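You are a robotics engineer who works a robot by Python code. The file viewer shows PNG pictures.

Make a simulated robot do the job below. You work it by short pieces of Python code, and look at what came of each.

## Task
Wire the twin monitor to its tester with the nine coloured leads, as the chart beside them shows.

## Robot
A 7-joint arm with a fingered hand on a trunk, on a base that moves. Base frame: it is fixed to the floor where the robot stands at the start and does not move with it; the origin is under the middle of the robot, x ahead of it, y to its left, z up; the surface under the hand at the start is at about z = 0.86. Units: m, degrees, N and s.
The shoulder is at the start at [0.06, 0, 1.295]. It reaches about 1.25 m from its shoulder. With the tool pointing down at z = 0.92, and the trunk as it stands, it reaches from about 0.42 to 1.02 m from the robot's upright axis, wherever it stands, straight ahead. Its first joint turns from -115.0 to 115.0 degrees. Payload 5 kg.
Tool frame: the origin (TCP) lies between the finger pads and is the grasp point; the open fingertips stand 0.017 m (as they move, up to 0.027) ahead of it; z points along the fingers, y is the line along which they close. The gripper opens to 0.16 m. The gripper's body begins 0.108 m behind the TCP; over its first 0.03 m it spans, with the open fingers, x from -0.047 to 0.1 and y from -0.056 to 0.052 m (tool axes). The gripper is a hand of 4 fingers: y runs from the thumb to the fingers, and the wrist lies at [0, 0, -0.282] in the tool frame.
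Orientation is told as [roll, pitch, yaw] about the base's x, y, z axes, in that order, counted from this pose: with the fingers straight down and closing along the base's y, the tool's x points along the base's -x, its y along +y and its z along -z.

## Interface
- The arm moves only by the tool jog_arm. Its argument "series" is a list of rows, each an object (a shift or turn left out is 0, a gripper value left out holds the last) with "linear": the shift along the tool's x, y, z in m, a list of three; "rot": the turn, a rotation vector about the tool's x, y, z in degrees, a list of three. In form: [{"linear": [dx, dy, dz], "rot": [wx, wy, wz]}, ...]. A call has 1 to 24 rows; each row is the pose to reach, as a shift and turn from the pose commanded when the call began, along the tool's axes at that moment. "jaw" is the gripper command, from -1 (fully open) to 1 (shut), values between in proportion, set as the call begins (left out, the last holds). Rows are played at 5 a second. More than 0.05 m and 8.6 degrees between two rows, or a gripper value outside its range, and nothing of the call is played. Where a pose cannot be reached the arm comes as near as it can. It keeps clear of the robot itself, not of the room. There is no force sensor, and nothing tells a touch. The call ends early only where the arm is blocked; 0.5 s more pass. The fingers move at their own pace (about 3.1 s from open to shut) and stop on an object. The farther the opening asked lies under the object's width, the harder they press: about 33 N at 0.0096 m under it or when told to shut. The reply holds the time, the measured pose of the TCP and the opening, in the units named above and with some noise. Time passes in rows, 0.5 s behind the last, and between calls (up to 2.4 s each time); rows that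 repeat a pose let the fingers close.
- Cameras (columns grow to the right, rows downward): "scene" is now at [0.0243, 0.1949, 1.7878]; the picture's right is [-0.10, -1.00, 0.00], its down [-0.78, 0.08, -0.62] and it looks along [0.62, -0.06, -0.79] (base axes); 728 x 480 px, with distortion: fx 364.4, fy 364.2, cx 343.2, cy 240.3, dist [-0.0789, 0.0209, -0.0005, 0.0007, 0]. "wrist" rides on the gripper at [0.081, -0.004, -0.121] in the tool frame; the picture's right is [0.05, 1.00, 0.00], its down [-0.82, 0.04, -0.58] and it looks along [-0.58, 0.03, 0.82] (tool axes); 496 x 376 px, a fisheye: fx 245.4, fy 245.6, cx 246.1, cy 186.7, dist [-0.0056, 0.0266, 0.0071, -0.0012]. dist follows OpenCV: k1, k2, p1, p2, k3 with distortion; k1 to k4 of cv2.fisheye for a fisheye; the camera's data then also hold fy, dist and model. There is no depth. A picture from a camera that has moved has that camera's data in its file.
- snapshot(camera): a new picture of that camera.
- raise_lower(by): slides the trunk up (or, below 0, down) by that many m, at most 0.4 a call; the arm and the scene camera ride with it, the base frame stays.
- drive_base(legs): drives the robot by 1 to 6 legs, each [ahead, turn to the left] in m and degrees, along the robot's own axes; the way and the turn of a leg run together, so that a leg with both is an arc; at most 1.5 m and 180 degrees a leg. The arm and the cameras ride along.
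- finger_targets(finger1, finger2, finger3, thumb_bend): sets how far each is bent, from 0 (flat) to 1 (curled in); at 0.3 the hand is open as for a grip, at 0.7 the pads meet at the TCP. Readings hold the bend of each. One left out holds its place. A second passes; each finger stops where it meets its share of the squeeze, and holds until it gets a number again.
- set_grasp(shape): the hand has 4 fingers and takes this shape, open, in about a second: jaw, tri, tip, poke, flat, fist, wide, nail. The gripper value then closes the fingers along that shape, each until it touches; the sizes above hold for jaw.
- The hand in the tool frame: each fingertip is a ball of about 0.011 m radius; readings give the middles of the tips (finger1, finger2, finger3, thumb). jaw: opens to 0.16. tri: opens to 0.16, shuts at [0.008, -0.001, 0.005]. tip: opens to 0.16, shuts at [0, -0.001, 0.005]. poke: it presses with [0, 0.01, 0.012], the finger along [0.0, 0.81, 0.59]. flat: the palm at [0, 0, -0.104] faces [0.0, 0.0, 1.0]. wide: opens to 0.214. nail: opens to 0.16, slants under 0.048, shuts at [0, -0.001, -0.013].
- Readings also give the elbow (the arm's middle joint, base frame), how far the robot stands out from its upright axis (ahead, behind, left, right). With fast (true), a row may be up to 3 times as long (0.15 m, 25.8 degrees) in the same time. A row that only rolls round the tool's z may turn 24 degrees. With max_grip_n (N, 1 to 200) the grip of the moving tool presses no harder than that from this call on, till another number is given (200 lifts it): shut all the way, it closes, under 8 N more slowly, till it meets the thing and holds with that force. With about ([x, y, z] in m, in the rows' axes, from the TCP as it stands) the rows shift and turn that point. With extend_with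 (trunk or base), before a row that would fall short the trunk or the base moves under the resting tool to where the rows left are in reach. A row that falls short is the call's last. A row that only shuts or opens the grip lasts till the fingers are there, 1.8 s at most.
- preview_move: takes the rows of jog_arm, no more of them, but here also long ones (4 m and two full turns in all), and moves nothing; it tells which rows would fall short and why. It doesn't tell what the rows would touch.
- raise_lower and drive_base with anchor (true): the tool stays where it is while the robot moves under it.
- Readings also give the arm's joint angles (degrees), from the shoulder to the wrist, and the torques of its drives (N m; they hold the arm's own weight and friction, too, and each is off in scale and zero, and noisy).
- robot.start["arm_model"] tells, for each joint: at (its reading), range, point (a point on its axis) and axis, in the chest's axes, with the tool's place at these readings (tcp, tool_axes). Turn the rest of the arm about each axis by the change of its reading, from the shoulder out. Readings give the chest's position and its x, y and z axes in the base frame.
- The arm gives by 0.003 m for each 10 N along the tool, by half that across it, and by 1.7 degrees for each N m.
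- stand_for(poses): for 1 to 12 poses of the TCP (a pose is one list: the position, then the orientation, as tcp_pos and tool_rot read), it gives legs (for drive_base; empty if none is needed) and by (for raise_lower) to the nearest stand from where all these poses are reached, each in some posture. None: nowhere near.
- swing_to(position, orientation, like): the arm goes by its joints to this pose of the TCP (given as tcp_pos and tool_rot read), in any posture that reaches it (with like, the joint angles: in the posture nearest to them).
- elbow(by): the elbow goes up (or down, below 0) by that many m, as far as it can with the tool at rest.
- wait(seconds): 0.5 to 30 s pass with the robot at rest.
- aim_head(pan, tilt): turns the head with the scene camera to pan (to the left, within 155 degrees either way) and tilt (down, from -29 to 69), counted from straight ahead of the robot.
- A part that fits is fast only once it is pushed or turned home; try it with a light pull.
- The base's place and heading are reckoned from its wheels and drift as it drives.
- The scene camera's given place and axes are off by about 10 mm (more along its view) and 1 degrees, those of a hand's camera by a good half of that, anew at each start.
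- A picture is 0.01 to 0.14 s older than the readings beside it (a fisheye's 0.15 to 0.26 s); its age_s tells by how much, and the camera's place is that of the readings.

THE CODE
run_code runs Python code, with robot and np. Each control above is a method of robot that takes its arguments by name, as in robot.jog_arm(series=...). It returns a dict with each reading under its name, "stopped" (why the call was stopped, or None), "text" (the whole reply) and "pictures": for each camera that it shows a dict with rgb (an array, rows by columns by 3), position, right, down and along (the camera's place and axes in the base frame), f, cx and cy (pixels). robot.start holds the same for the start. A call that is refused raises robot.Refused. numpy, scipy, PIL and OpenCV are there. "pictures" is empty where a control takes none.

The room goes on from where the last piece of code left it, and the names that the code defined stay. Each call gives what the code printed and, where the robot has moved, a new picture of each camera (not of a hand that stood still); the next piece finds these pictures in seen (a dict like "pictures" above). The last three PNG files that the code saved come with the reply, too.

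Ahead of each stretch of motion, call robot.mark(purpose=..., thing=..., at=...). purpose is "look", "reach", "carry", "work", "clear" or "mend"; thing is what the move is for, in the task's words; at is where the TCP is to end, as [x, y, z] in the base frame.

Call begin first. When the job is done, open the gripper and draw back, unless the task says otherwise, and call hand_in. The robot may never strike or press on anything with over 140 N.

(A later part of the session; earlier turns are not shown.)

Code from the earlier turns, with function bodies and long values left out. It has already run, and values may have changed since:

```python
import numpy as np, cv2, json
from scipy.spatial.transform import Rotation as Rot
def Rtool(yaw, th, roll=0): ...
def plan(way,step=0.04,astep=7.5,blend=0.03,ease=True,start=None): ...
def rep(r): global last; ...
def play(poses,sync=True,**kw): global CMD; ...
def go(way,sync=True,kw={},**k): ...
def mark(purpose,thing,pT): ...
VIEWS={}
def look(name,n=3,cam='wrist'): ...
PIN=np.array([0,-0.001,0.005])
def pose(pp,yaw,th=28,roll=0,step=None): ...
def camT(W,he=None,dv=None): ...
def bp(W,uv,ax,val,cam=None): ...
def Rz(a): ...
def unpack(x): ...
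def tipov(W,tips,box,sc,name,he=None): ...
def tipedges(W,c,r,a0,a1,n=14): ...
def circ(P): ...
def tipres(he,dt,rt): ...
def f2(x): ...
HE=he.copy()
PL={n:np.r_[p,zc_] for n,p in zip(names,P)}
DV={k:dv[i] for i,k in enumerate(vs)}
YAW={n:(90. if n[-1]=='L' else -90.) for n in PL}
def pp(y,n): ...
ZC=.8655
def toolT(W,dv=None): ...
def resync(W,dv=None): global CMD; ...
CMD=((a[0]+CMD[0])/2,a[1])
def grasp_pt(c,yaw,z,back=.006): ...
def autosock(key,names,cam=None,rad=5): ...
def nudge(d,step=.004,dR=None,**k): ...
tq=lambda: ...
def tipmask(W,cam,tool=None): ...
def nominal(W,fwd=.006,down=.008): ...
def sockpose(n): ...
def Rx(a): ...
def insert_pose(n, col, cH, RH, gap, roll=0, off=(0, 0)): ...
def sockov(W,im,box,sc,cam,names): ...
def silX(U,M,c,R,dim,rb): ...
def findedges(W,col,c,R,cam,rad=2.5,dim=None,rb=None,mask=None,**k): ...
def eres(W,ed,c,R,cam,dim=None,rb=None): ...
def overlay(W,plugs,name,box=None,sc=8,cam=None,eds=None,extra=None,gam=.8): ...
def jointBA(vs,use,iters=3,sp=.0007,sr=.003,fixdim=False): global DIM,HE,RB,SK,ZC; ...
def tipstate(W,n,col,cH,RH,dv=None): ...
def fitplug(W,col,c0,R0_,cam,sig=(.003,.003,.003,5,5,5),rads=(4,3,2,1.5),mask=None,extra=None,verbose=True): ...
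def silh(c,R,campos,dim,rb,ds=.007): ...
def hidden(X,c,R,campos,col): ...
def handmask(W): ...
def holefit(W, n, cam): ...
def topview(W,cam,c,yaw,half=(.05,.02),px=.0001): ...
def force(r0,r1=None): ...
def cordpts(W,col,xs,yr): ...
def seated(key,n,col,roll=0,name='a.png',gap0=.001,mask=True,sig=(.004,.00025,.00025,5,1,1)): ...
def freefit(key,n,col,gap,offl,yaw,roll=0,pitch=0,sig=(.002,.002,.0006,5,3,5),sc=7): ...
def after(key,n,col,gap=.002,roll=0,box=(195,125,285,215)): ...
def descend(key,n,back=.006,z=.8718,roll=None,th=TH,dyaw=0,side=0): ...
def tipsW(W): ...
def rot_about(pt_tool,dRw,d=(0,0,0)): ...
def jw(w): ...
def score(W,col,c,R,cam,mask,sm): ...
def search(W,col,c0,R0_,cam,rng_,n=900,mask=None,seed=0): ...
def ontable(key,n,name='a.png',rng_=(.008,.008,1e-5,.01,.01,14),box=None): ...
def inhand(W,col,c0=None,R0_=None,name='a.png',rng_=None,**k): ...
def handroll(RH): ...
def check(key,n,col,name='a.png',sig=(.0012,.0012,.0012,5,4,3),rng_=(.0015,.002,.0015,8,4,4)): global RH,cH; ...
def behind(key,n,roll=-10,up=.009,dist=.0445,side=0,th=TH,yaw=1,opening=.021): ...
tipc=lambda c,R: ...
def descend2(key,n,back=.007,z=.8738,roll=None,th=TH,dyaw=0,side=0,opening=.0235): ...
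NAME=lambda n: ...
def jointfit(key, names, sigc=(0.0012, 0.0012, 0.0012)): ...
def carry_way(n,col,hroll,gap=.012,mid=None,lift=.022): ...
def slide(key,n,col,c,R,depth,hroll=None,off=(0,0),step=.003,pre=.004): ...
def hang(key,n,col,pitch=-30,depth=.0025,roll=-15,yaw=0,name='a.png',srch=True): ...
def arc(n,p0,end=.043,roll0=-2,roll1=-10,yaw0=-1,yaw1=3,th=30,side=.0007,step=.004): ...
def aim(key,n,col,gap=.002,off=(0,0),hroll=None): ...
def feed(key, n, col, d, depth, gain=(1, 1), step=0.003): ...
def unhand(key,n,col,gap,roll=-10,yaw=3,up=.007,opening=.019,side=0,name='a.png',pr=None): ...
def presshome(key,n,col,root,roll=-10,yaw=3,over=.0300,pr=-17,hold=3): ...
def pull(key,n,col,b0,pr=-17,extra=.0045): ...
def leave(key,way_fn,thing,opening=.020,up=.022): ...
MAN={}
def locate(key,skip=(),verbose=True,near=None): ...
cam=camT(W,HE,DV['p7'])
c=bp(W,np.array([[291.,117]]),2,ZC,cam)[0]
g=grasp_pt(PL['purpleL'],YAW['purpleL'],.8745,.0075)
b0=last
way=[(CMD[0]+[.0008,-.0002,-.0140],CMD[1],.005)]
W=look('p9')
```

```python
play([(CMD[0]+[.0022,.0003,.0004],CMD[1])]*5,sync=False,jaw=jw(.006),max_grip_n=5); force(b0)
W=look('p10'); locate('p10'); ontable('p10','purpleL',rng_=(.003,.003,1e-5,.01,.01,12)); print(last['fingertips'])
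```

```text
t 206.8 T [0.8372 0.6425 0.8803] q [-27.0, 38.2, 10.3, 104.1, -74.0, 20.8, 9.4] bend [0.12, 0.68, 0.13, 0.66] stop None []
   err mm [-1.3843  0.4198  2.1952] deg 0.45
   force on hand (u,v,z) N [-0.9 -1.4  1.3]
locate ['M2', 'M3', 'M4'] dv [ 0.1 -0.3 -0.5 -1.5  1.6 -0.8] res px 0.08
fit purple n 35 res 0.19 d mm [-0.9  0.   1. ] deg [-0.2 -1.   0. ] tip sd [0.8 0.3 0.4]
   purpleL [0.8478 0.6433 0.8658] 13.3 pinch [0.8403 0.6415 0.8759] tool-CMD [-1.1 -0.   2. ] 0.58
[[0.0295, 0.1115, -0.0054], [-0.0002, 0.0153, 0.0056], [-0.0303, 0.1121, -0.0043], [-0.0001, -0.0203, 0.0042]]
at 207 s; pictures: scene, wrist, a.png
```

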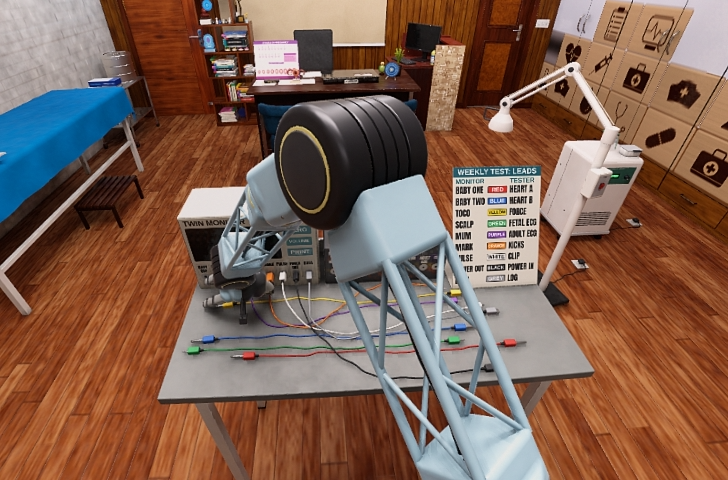

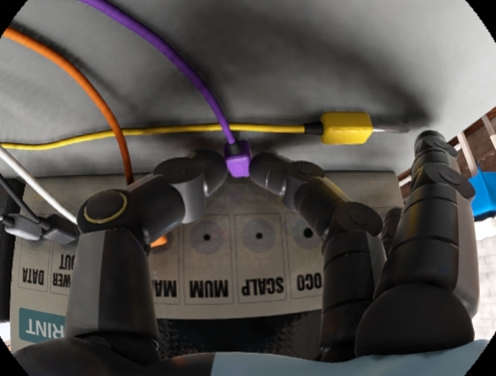

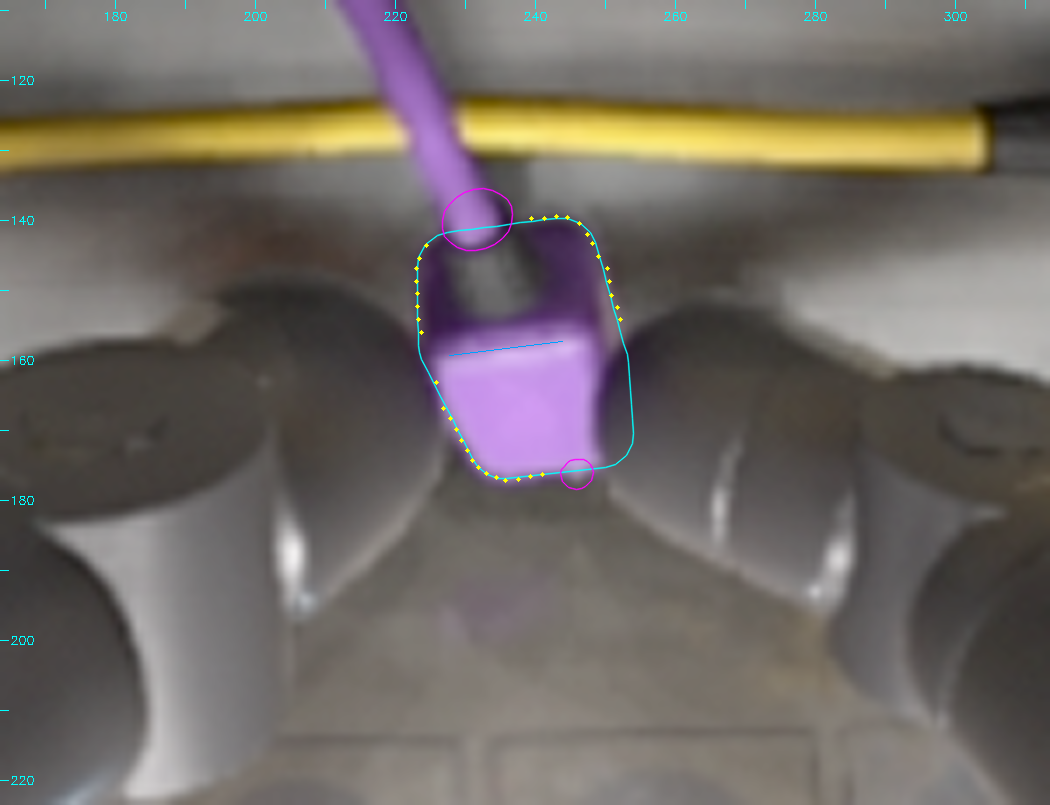

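```python
pin=CMD[0]+CMD[1]@PIN; z0=pin[2]
way=[pose(pin+[-.002,0,.008],3,34,4,step=.005),pose(pin+[-.012,0,.016],2,34,4,step=.01),pose([.785,.640,z0+.015],-5,34,4,step=.02),pose([.778,.640,z0+.0015],-6,34,4,step=.006)]
mark('mend','purple lead, monitor plug',way[-1][0])
go(way,sync=False); force(b0)
PL['purpleL']=np.array([.786,.641,ZC]); YAW['purpleL']=5
W=look('p11'); locate('p11'); ontable('p11','purpleL',rng_=(.003,.003,1e-5,.01,.01,8)); print(last['fingertips'])
```

```text
t 209.2 T [0.7743 0.6413 0.8819] q [-34.7, 35.0, 6.7, 110.2, -76.1, 25.4, 25.3] bend [0.02, 0.69, 0.01, 0.69] stop None []
   err mm [-0.9632  0.3362  2.2952] deg 0.5
   force on hand (u,v,z) N [-1.2  1.3  0.6]
locate ['M2', 'T0', 'T1', 'T2', 'T3'] dv [ 1.  -0.  -0.1  1.1  0.   4. ] res px 0.04
fit purple n 19 res 0.08 d mm [-0.7 -0.6 -0.1] deg [ 0.2  0.  -1.6] tip sd [1.2 1.2 0.6]
   purpleL [0.7847 0.6442 0.8648] 3.2 pinch [0.7781 0.6414 0.8766] tool-CMD [0.1 1.4 1.2] 0.5
[[0.0293, 0.1244, -0.0149], [0.0001, 0.0136, 0.0063], [-0.03, 0.1255, -0.0151], [0.0001, -0.015, 0.0045]]
at 209 s; pictures: scene, wrist, a.png
```

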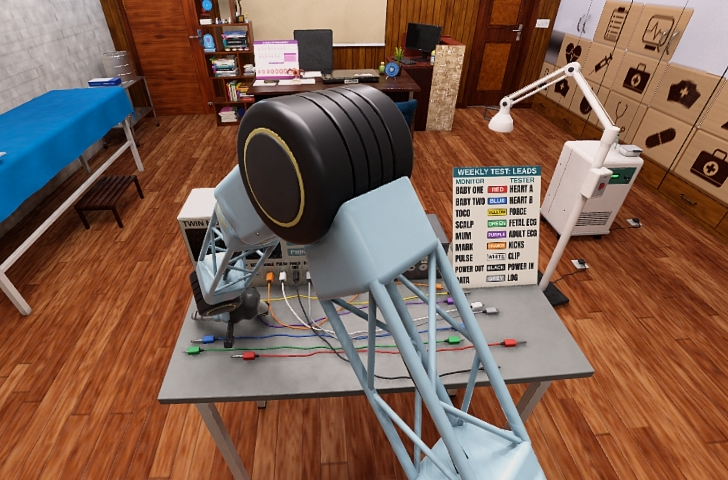

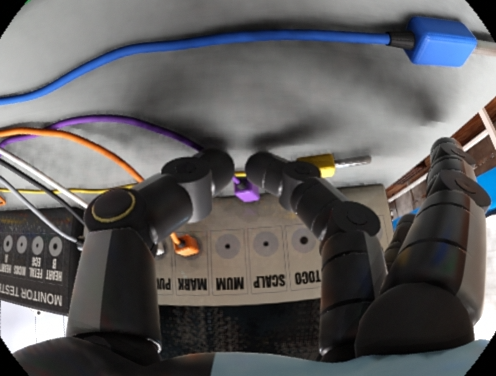

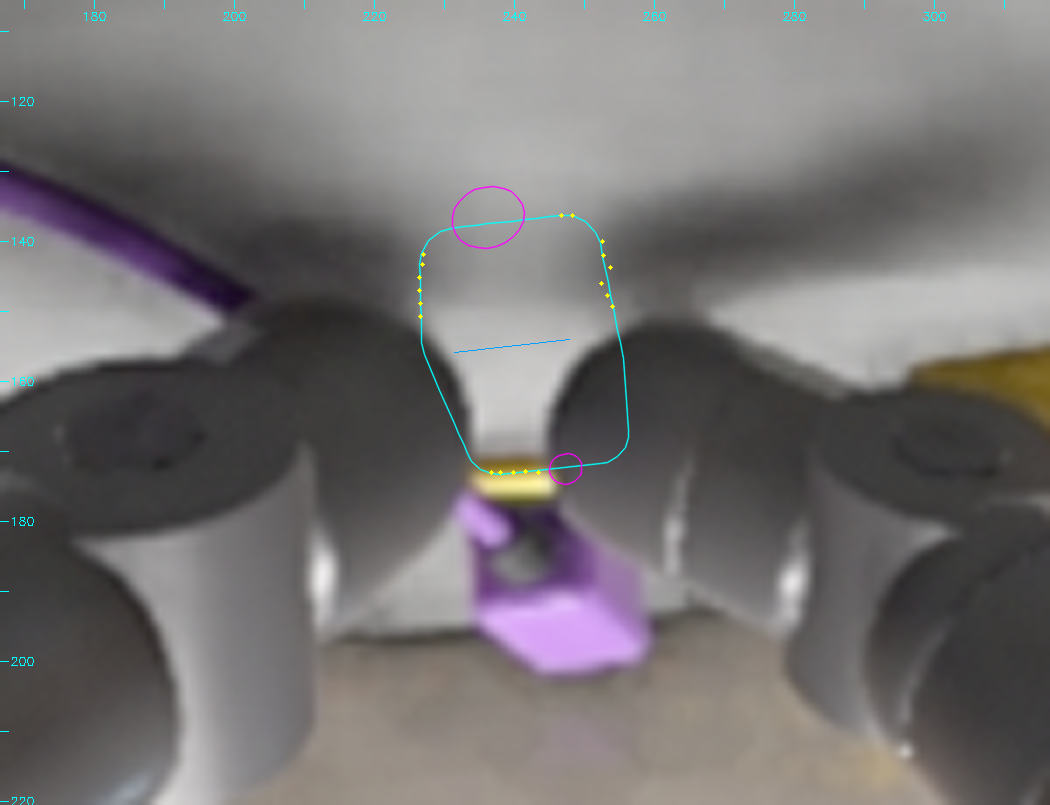

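```python
PL['purpleL']=np.array([.845,.642,ZC]); YAW['purpleL']=17
W=VIEWS['p11']; ontable('p11','purpleL',rng_=(.008,.006,1e-5,.01,.01,12),name='b.png')
resync(VIEWS['p11'],DV['p11']); pin=CMD[0]+CMD[1]@PIN
g=grasp_pt(PL['purpleL'],YAW['purpleL'],.888,.004)
way=[pose(pin+[.005,0,.012],-4,32,3,step=.01),pose(g+[-.012,0,.004],4,27,1,step=.02),pose(g,5,26,0,step=.01)]
mark('mend','purple lead, monitor plug',way[-1][0]); b0=last
go(way,sync=False,kw=dict(jaw=jw(.026),max_grip_n=30)); force(b0)
W=look('p12'); locate('p12'); ontable('p12','purpleL',rng_=(.004,.004,1e-5,.01,.01,8));
```

```text
fit purple n 28 res 0.14 d mm [ 4.2 -0.5  0.5] deg [-0.   1.1 -0. ] tip sd [1.7 0.4 0.6]
   purpleL [0.8513 0.6427 0.8654] 14.0 pinch [0.7781 0.6414 0.8766] tool-CMD [0.1 1.4 1.2] 0.5
t 211.0 T [0.8417 0.6415 0.8933] q [-18.2, 40.7, 22.2, 96.7, -54.9, 33.2, -17.4] bend [0.02, 0.63, 0.01, 0.64] stop None []
   err mm [-3.3991 -1.0706  0.806 ] deg 0.79
   force on hand (u,v,z) N [-5.  -1.3 -2.2]
locate ['M2', 'M3', 'M4'] dv [-0.2 -0.3 -0.1  0.6  0.5 -0.7] res px 0.1
fit purple n 51 res 0.1 d mm [0.4 0.3 0.5] deg [-0.4 -0.6  2.3] tip sd [0.5 0.2 0.4]
   purpleL [0.8493 0.6451 0.8654] 18.1 pinch [0.8444 0.6414 0.8875] tool-CMD [-3.  -0.2 -0.5] 0.99
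at 211 s; pictures: scene, wrist, b.png, a.png
```

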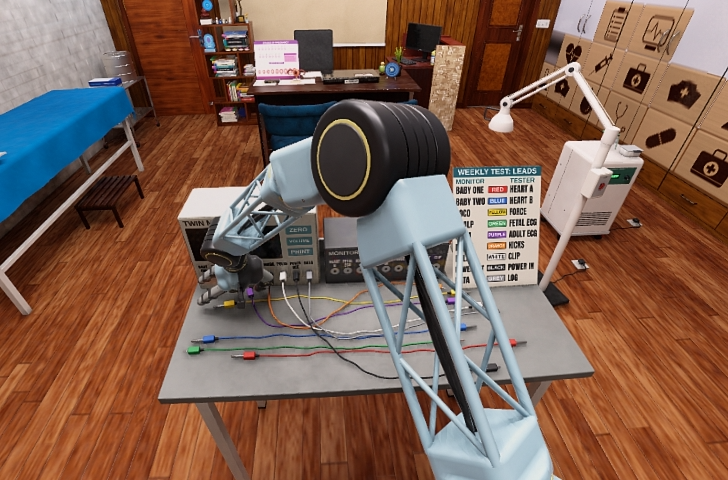

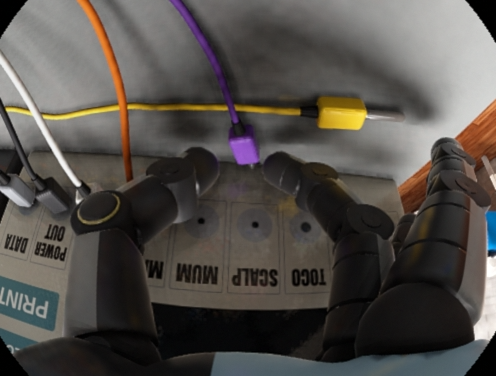

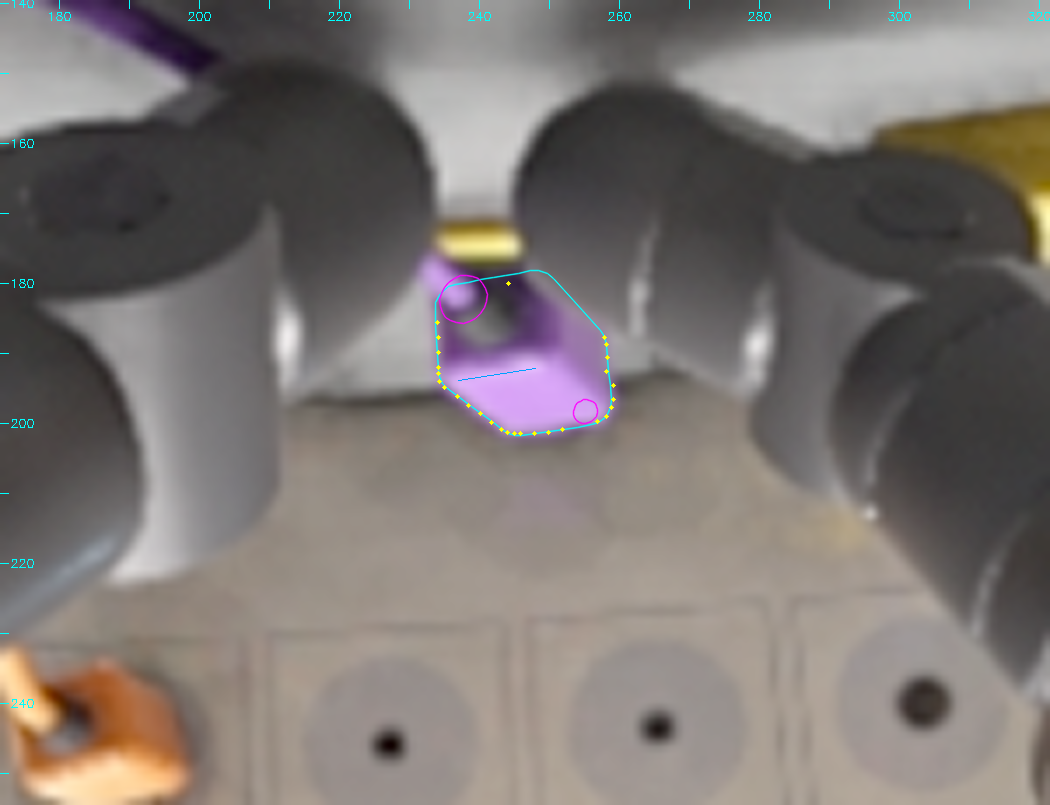

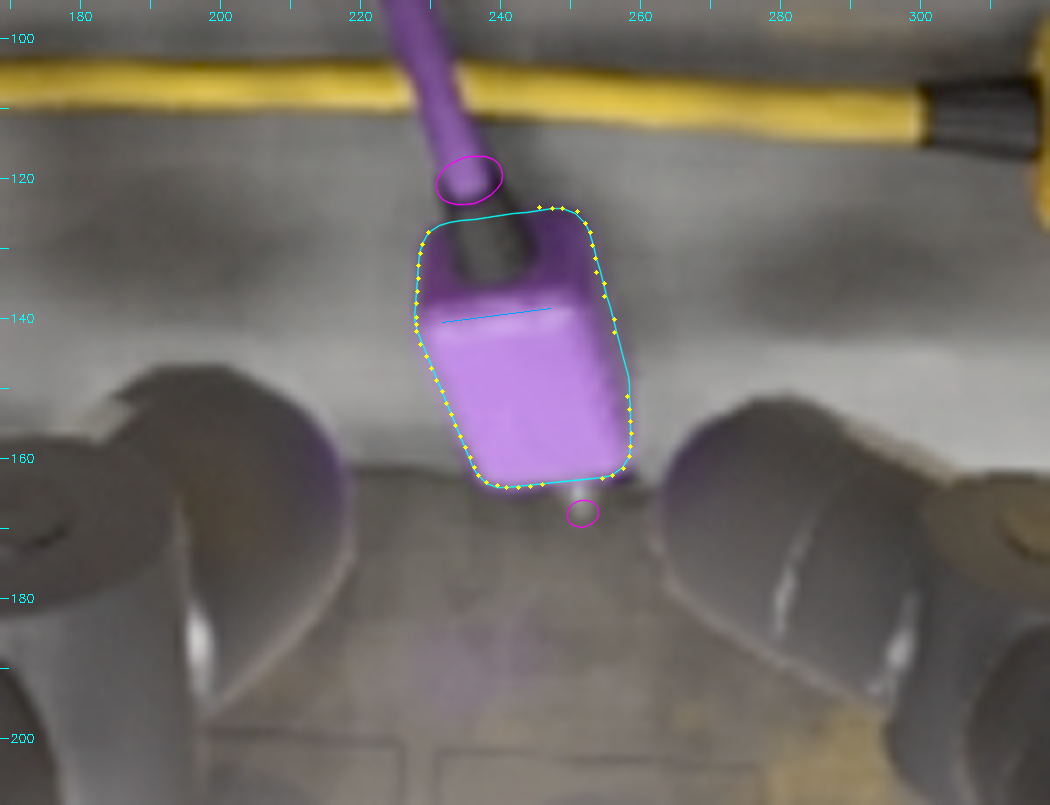

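```python
way=[pose([.8425,.6440,.886],5,27,0,step=.004),pose([.8432,.6440,.8735],5,27,0,step=.005)]
mark('mend','purple lead, monitor plug',way[-1][0])
go(way,sync=False,kw=dict(jaw=jw(.0228))); force(b0)
W=look('p13'); locate('p13'); ontable('p13','purpleL',rng_=(.002,.002,1e-5,.01,.01,5));print(last['fingertips'])
```

```text
t 212.6 T [0.8378 0.6439 0.88  ] q [-20.6, 41.1, 19.6, 97.7, -57.9, 31.1, -13.6] bend [0.02, 0.64, 0.01, 0.65] stop None []
   err mm [-3.0476 -0.8881  2.045 ] deg 0.86
   force on hand (u,v,z) N [1.5 0.6 0.2]
locate ['M2', 'M4'] dv [ 0.6 -0.5 -1.  -1.   2.4 -1.9] res px 0.14
fit purple n 56 res 0.16 d mm [-0.8  0.3  1. ] deg [ 0.  -0.6  0.5] tip sd [0.6 0.2 0.3]
   purpleL [0.8481 0.6449 0.8659] 17.9 pinch [0.8417 0.6447 0.8744] tool-CMD [-1.4  0.8  0.9] 1.14
[[0.0306, 0.1227, -0.0135], [0.0002, 0.0219, 0.006], [-0.03, 0.1255, -0.0151], [-0.0007, -0.0239, 0.0042]]
at 213 s; pictures: scene, wrist, a.png
```

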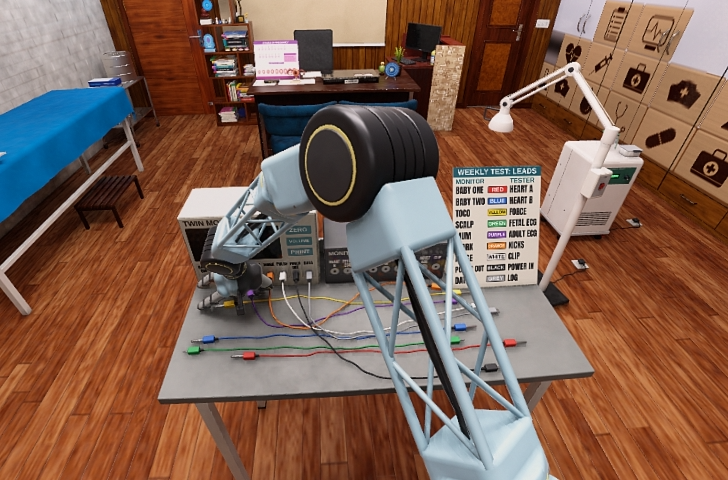

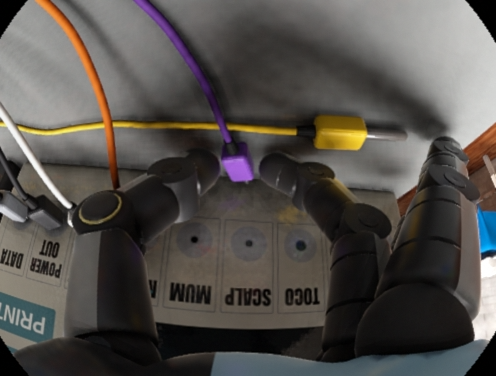

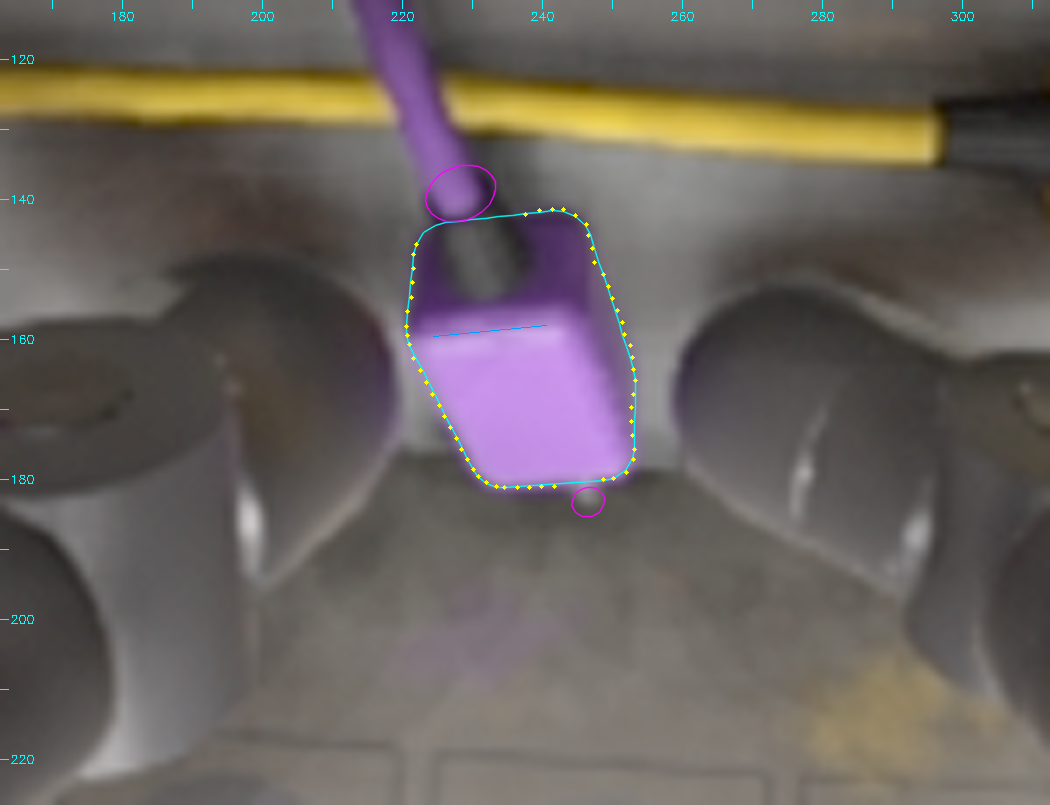

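```python
b0=last
play([(CMD[0]+[.0005,-.0008,-.0016],CMD[1])]*5,sync=False,jaw=jw(.006),max_grip_n=5); force(b0)
W=look('p14'); locate('p14'); ontable('p14','purpleL',rng_=(.003,.003,1e-5,.01,.01,10)); print(last['fingertips'])
```

```text
t 214.1 T [0.8391 0.6426 0.8797] q [-20.4, 41.0, 19.6, 97.9, -57.8, 30.8, -13.6] bend [0.11, 0.67, 0.16, 0.66] stop None []
   err mm [-2.2742 -1.3642  3.345 ] deg 0.72
   force on hand (u,v,z) N [-2.8 -3.9  3.8]
locate ['M2', 'M4'] dv [-0.  -0.  -0.4 -2.2  1.2  0.4] res px 0.09
fit purple n 31 res 0.16 d mm [-1.1 -0.6  0.9] deg [ 0.1 -0.3 -2.2] tip sd [0.7 0.3 0.4]
   purpleL [0.8489 0.6445 0.8658] 14.2 pinch [0.8431 0.6424 0.874 ] tool-CMD [-0.6 -0.7  2.1] 0.77
[[0.03, 0.1115, -0.004], [0.0005, 0.0167, 0.0078], [-0.0303, 0.1079, -0.0022], [-0.0006, -0.019, 0.0037]]
at 214 s; pictures: scene, wrist, a.png
```

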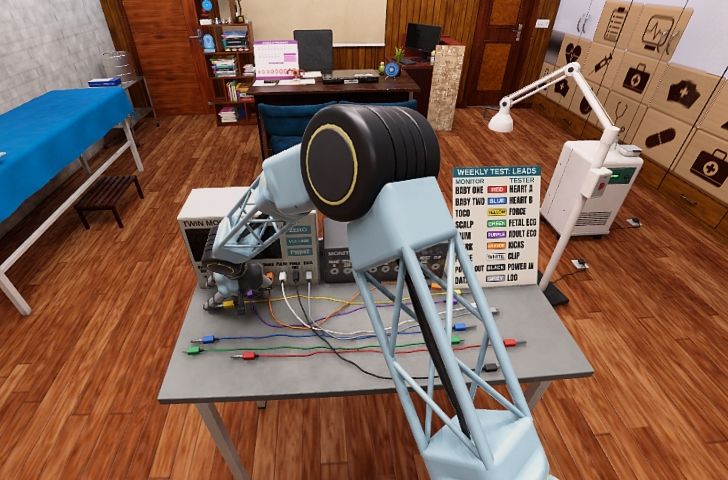

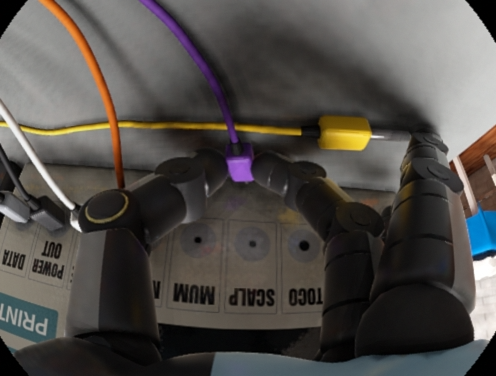

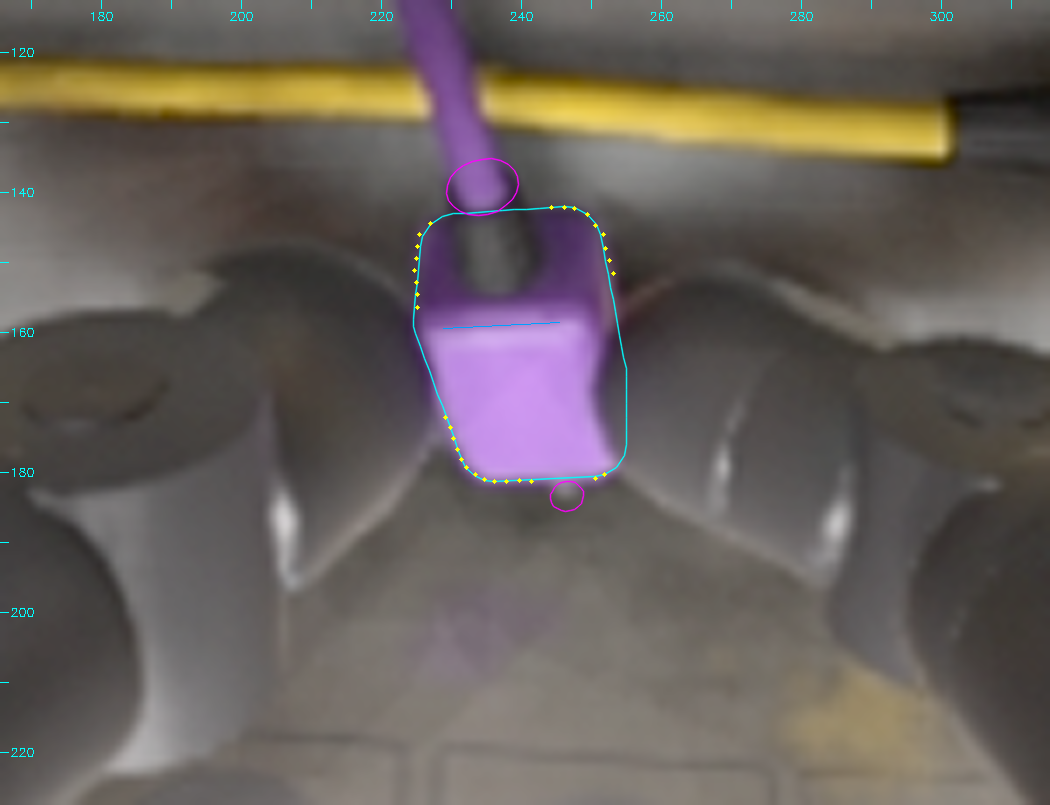

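```python
pin=CMD[0]+CMD[1]@PIN; z0=pin[2]
way=[pose(pin+[-.003,0,.007],5,27,0,step=.004),pose(pin+[-.016,0,.018],4,27,0,step=.008)]
mark('mend','purple lead, monitor plug',way[-1][0])
go(way,sync=False); force(b0)
W=look('p15'); c_,R_=nominal(W,.006,.0085); cH,RH=inhand(W,'purple',c_,R_@Rz(8)@Rot.from_euler('y',-3,degrees=True).as_matrix(),sig=(.002,.002,.002,4,4,4),rng_=(.002,.002,.002,5,5,5),rads=(2,1.5,1.2))
```

```text
t 215.6 T [0.8237 0.6434 0.8952] q [-20.5, 38.7, 20.1, 99.9, -56.9, 31.1, -13.1] bend [0.15, 0.67, 0.22, 0.67] stop None []
   err mm [-1.6161 -0.6281  0.845 ] deg 0.29
   force on hand (u,v,z) N [-1.3 -3.4 -0.9]
fit purple n 33 res 0.1 d mm [ 0.8 -0.4 -0.6] deg [ 1.9 -2.4  0. ] tip sd [1.  0.3 0.4]
  centre from pinch (plug axes) mm [ 6.9  1.2 -8.6] rpy in hand [-0.4 -4.4  8.5] tip dist 35.7
at 216 s; pictures: scene, wrist, a.png
```

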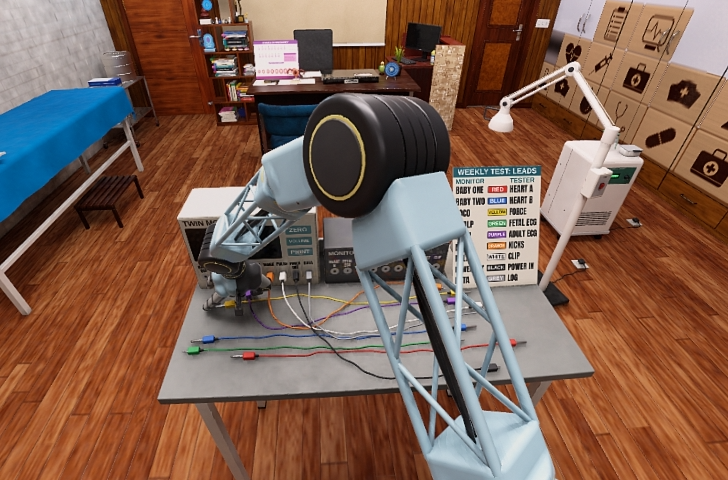

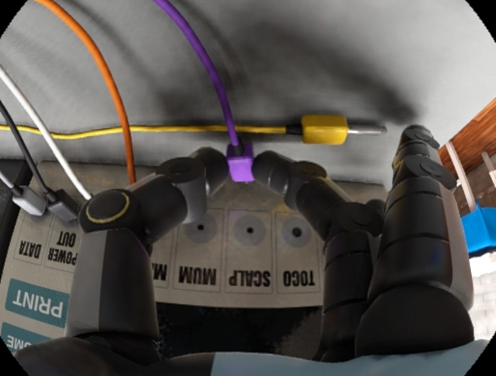

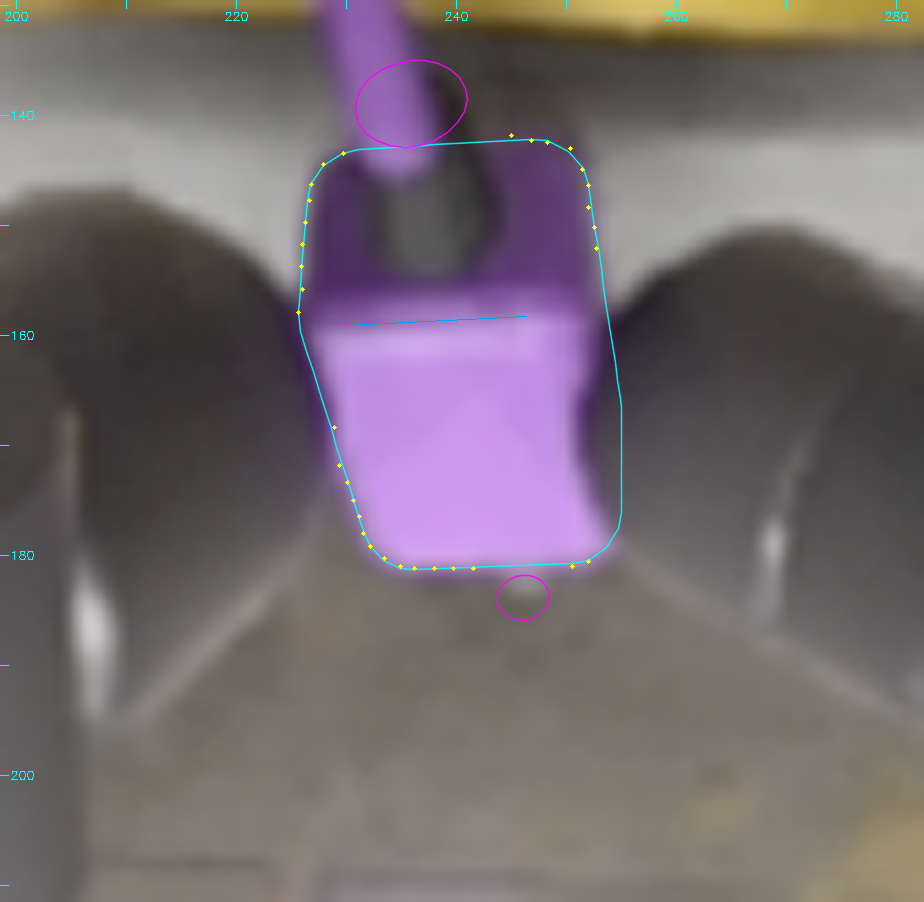

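```python
way=[pose([.790,.641,z0+.017],-3,26,0,step=.02),pose([.778,.640,z0+.0035],-4,26,0,step=.006)]
mark('mend','purple lead, monitor plug',way[-1][0]); b0=last
go(way,sync=False); force(b0)
PL['purpleL']=np.array([.785,.641,ZC]); YAW['purpleL']=5
W=look('p16'); locate('p16'); ontable('p16','purpleL',rng_=(.003,.003,1e-5,.01,.01,8)); print(last['fingertips'])
```

```text
t 217.3 T [0.776  0.6397 0.8815] q [-24.9, 37.2, 17.9, 104.2, -57.5, 33.3, -0.3] bend [0.14, 0.67, 0.22, 0.67] stop None []
   err mm [ 0.1161 -1.4587  1.606 ] deg 0.4
   force on hand (u,v,z) N [ 3.3  1.7 -1.7]
locate ['T0', 'T1', 'T2'] dv [ 0.7  0.5  0.4 -2.2 -2.1  5.2] res px 0.06
fit purple n 36 res 0.21 d mm [-1.   0.   1.7] deg [ 0.1 -1.6  0.1] tip sd [0.7 0.3 0.4]
   purpleL [0.7874 0.6415 0.8665] 4.9 pinch [0.7797 0.6399 0.8761] tool-CMD [ 1.7 -0.1  0.7] 0.36
[[0.0299, 0.1081, -0.0017], [0.0005, 0.0167, 0.0078], [-0.03, 0.1001, 0.0004], [-0.0006, -0.019, 0.0037]]
at 217 s; pictures: scene, wrist, a.png
```

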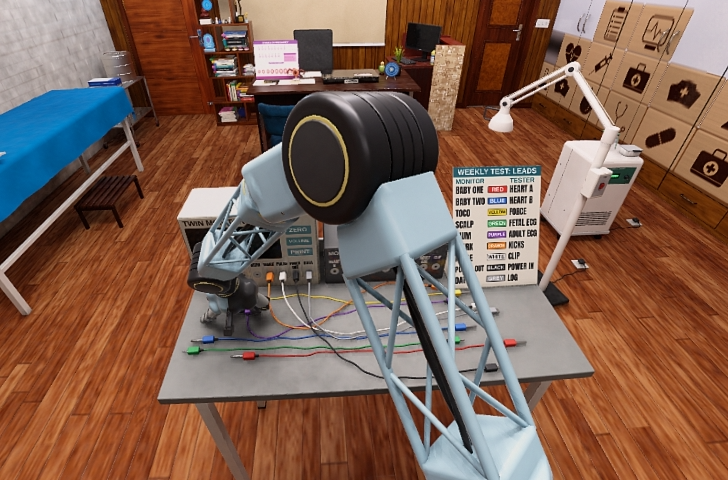

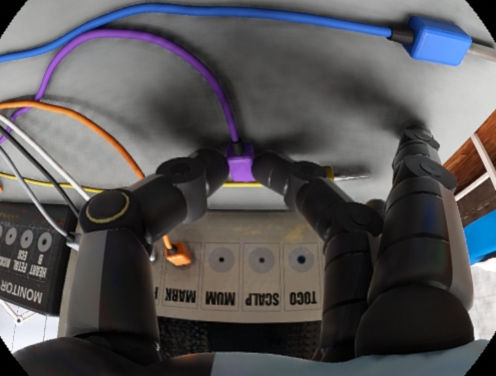

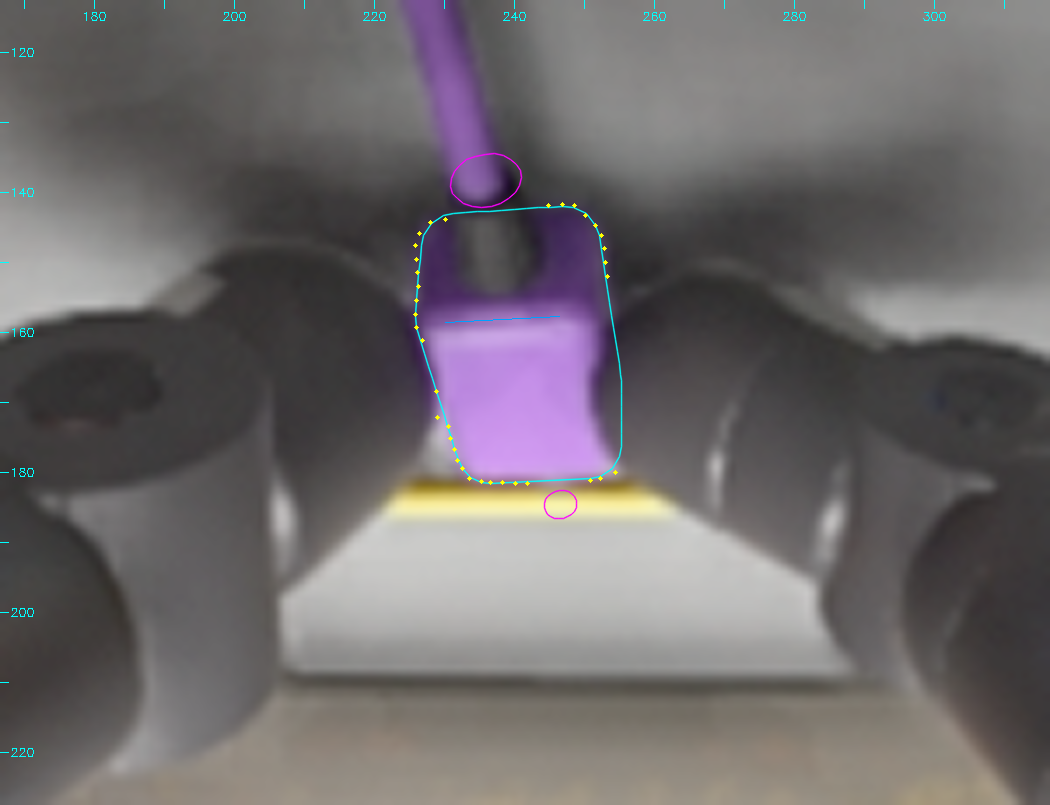

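```python
g=grasp_pt(PL['purpleL'],6,.8740,.0085)-[.001,0,0]
way=[pose(g+[0,0,.002],14,18,0,step=.004),pose(g,14,18,0,step=.004)]
mark('mend','purple lead, monitor plug',way[-1][0])
play([CMD]+plan(way),sync=False,jaw=jw(.025),max_grip_n=30); b0=last
W=look('p17'); locate('p17'); ontable('p17','purpleL',rng_=(.003,.003,1e-5,.01,.01,10)); print(last['fingertips'])
```

```text
t 219.6 T [0.7746 0.6408 0.8796] q [-11.9, 39.7, 30.7, 102.1, -49.0, 34.6, -30.2] bend [0.01, 0.64, 0.01, 0.64] stop None []
   err mm [-1.6171 -0.4582  0.8447] deg 0.58
locate [] dv [0. 0. 0. 0. 0. 0.] res px None
fit purple n 59 res 0.12 d mm [ 0.8  0.4 -0.1] deg [ 0.2 -0.8  4. ] tip sd [0.5 0.2 0.4]
   purpleL [0.7898 0.6456 0.8648] 9.8 pinch [0.7775 0.6394 0.8738] tool-CMD [-0.4 -1.2 -0.2] 0.59
[[0.0297, 0.1245, -0.0155], [0.0003, 0.0232, 0.006], [-0.0304, 0.1255, -0.0151], [0.0002, -0.0245, 0.0034]]
at 220 s; pictures: scene, wrist, a.png
```

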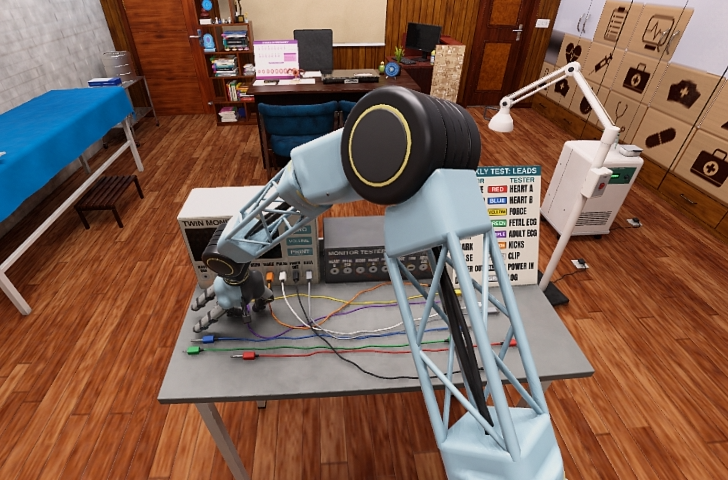

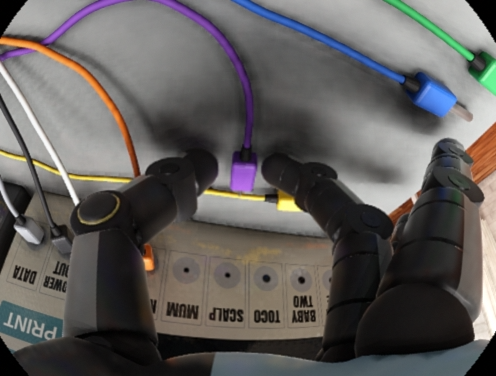

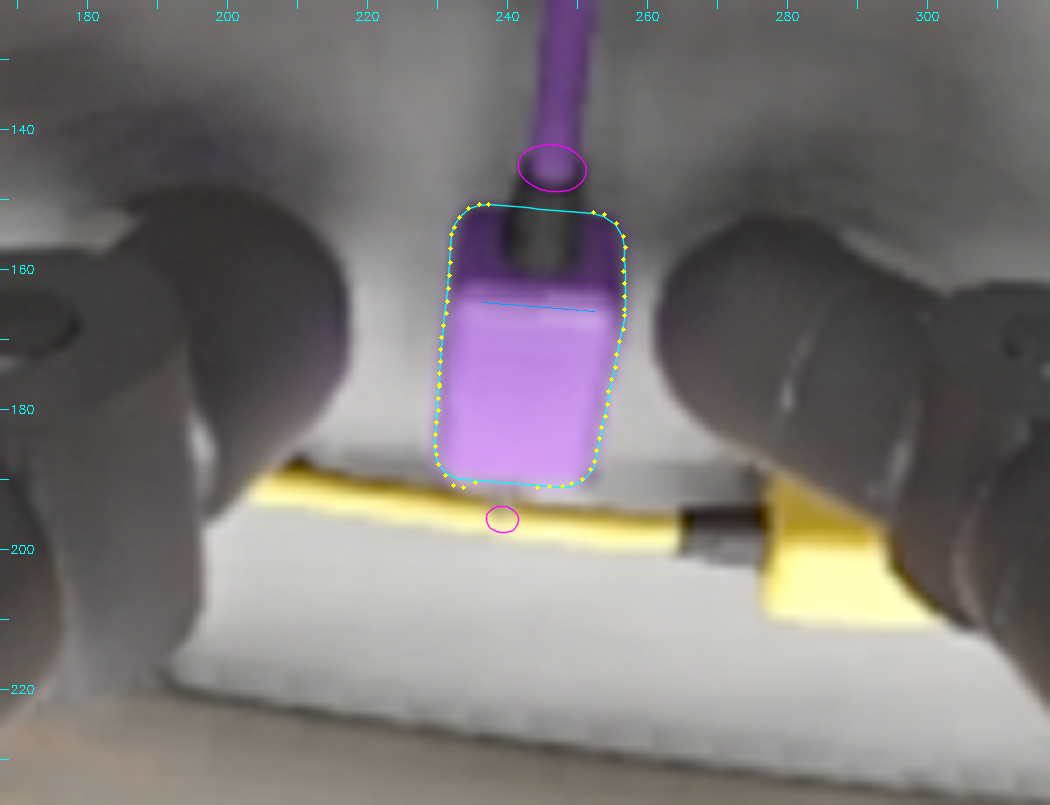

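```python
resync(VIEWS['p17'],DV['p17']); g=grasp_pt(PL['purpleL'],YAW['purpleL'],.8705,.0088)
way=[pose(g+[0,0,.0035],17,18,0,step=.004),pose(g,17,18,0,step=.002)]
mark('mend','purple lead, monitor plug',way[-1][0])
go(way,sync=False,kw=dict(jaw=jw(.0215))); force(b0)
W=look('p18'); locate('p18'); ontable('p18','purpleL',rng_=(.002,.002,1e-5,.01,.01,4)); print(last['fingertips'])
```

```text
t 221.1 T [0.7783 0.6456 0.8809] q [-10.8, 40.4, 32.1, 101.5, -49.3, 34.0, -34.2] bend [0.02, 0.64, 0.01, 0.65] stop None []
   err mm [-1.0429  0.9613  5.6447] deg 0.41
   force on hand (u,v,z) N [-0.3  2.5  5.4]
locate [] dv [0. 0. 0. 0. 0. 0.] res px None
fit purple n 49 res 0.11 d mm [ 0.6 -0.   0.6] deg [-0.  -0.9  0.3] tip sd [0.5 0.2 0.4]
   purpleL [0.7923 0.647  0.8655] 11.2 pinch [0.7817 0.6455 0.8739] tool-CMD [0.6 1.4 3.4] 0.29
[[0.0298, 0.1239, -0.015], [-0.0005, 0.0226, 0.006], [-0.0304, 0.1255, -0.0151], [-0.0006, -0.0218, 0.0039]]
at 221 s; pictures: scene, wrist, a.png
```

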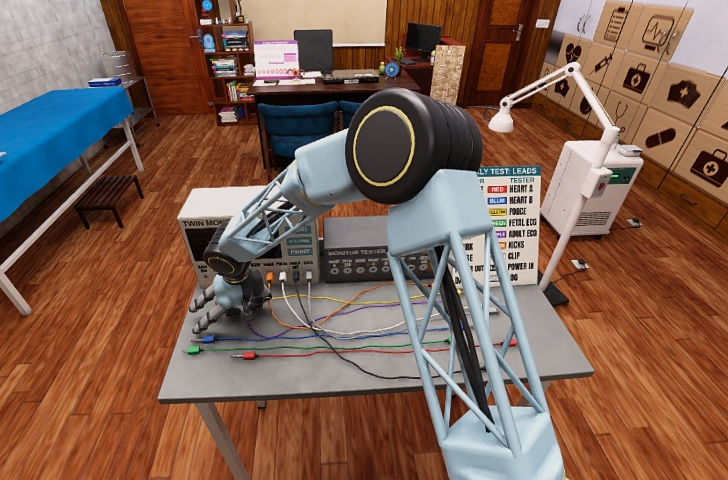

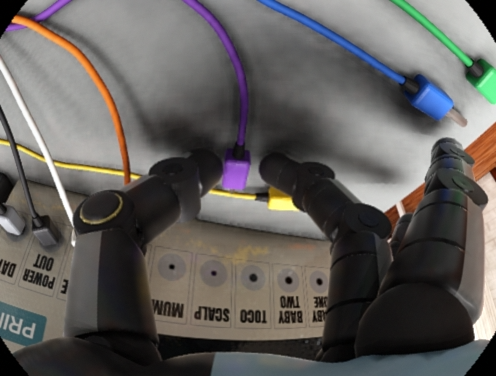

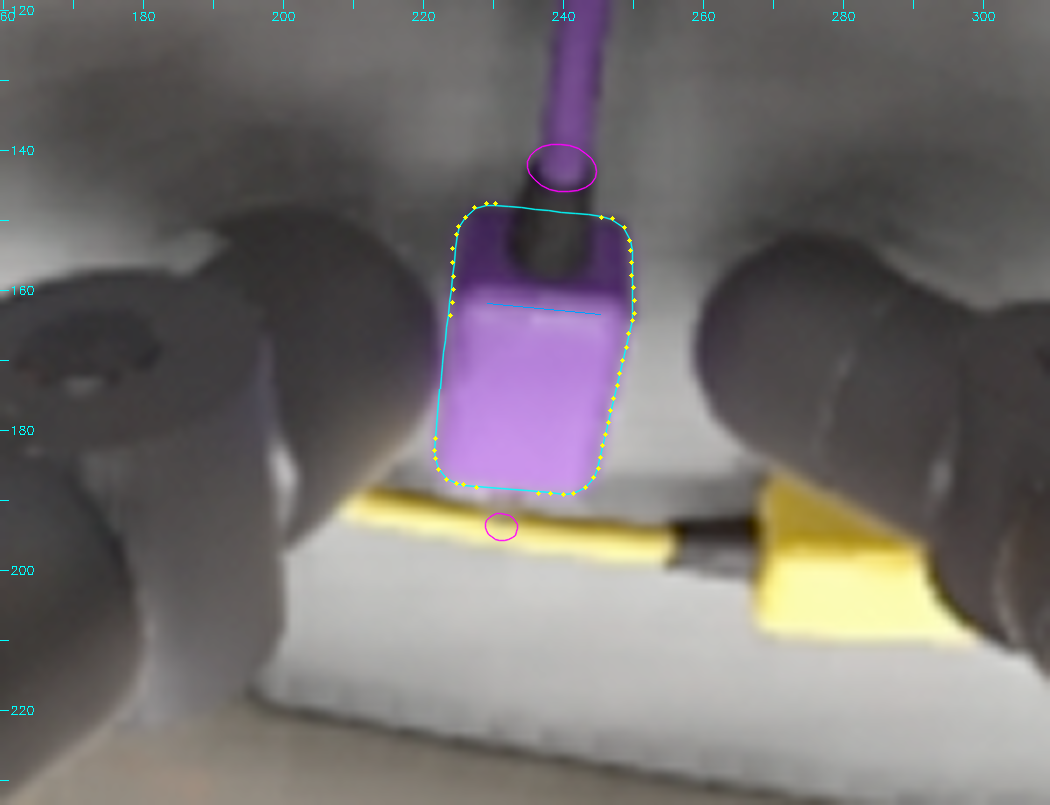

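```python
play([(CMD[0]+[.0022,-.0003,.0019],CMD[1])]*4,sync=False,jaw=jw(.006),max_grip_n=6); force(b0)
W=look('p19'); print(last['fingertips'],last['grip_width'])
Ry=lambda a:Rot.from_euler('y',a,degrees=True).as_matrix()
def nom2(W,th,fwd=.009,down=.0085,yaw=-5,roll=0):
    T=np.array(W['rd']['fingertips']); m=(T[1]+T[3])/2+[0,.001,0]; m[0]=0; m[2]=.005
    R=Rtool(0,th,0).T@Rz(yaw)@Rx(roll); return m+R@np.array([fwd,0,-down]),R
cH,RH=inhand(W,'purple',*nom2(W,18),sig=(.002,.002,.002,3,2,4),rads=(2.5,2,1.5,1.2))
```

```text
t 222.3 T [0.7815 0.6446 0.881 ] q [-10.5, 40.5, 32.2, 101.3, -49.1, 34.2, -34.6] bend [0.11, 0.67, 0.11, 0.67] stop None []
   err mm [-0.0393  0.3519  3.8447] deg 0.3
   force on hand (u,v,z) N [ 0.9 -2.2  4. ]
[[0.0301, 0.1145, -0.0057], [0.0004, 0.0164, 0.0061], [-0.0302, 0.1146, -0.0059], [0.0003, -0.0192, 0.0039]] 0.0126
fit purple n 33 res 0.2 d mm [-0.5  0.7  1.2] deg [-1.2 -0.8 -0.6] tip sd [0.8 0.4 0.5]
  centre from pinch (plug axes) mm [ 8.7  1.9 -7.3] rpy in hand [ -0.  -12.7  -5.7] tip dist 35.6
at 222 s; pictures: scene, wrist, a.png
```

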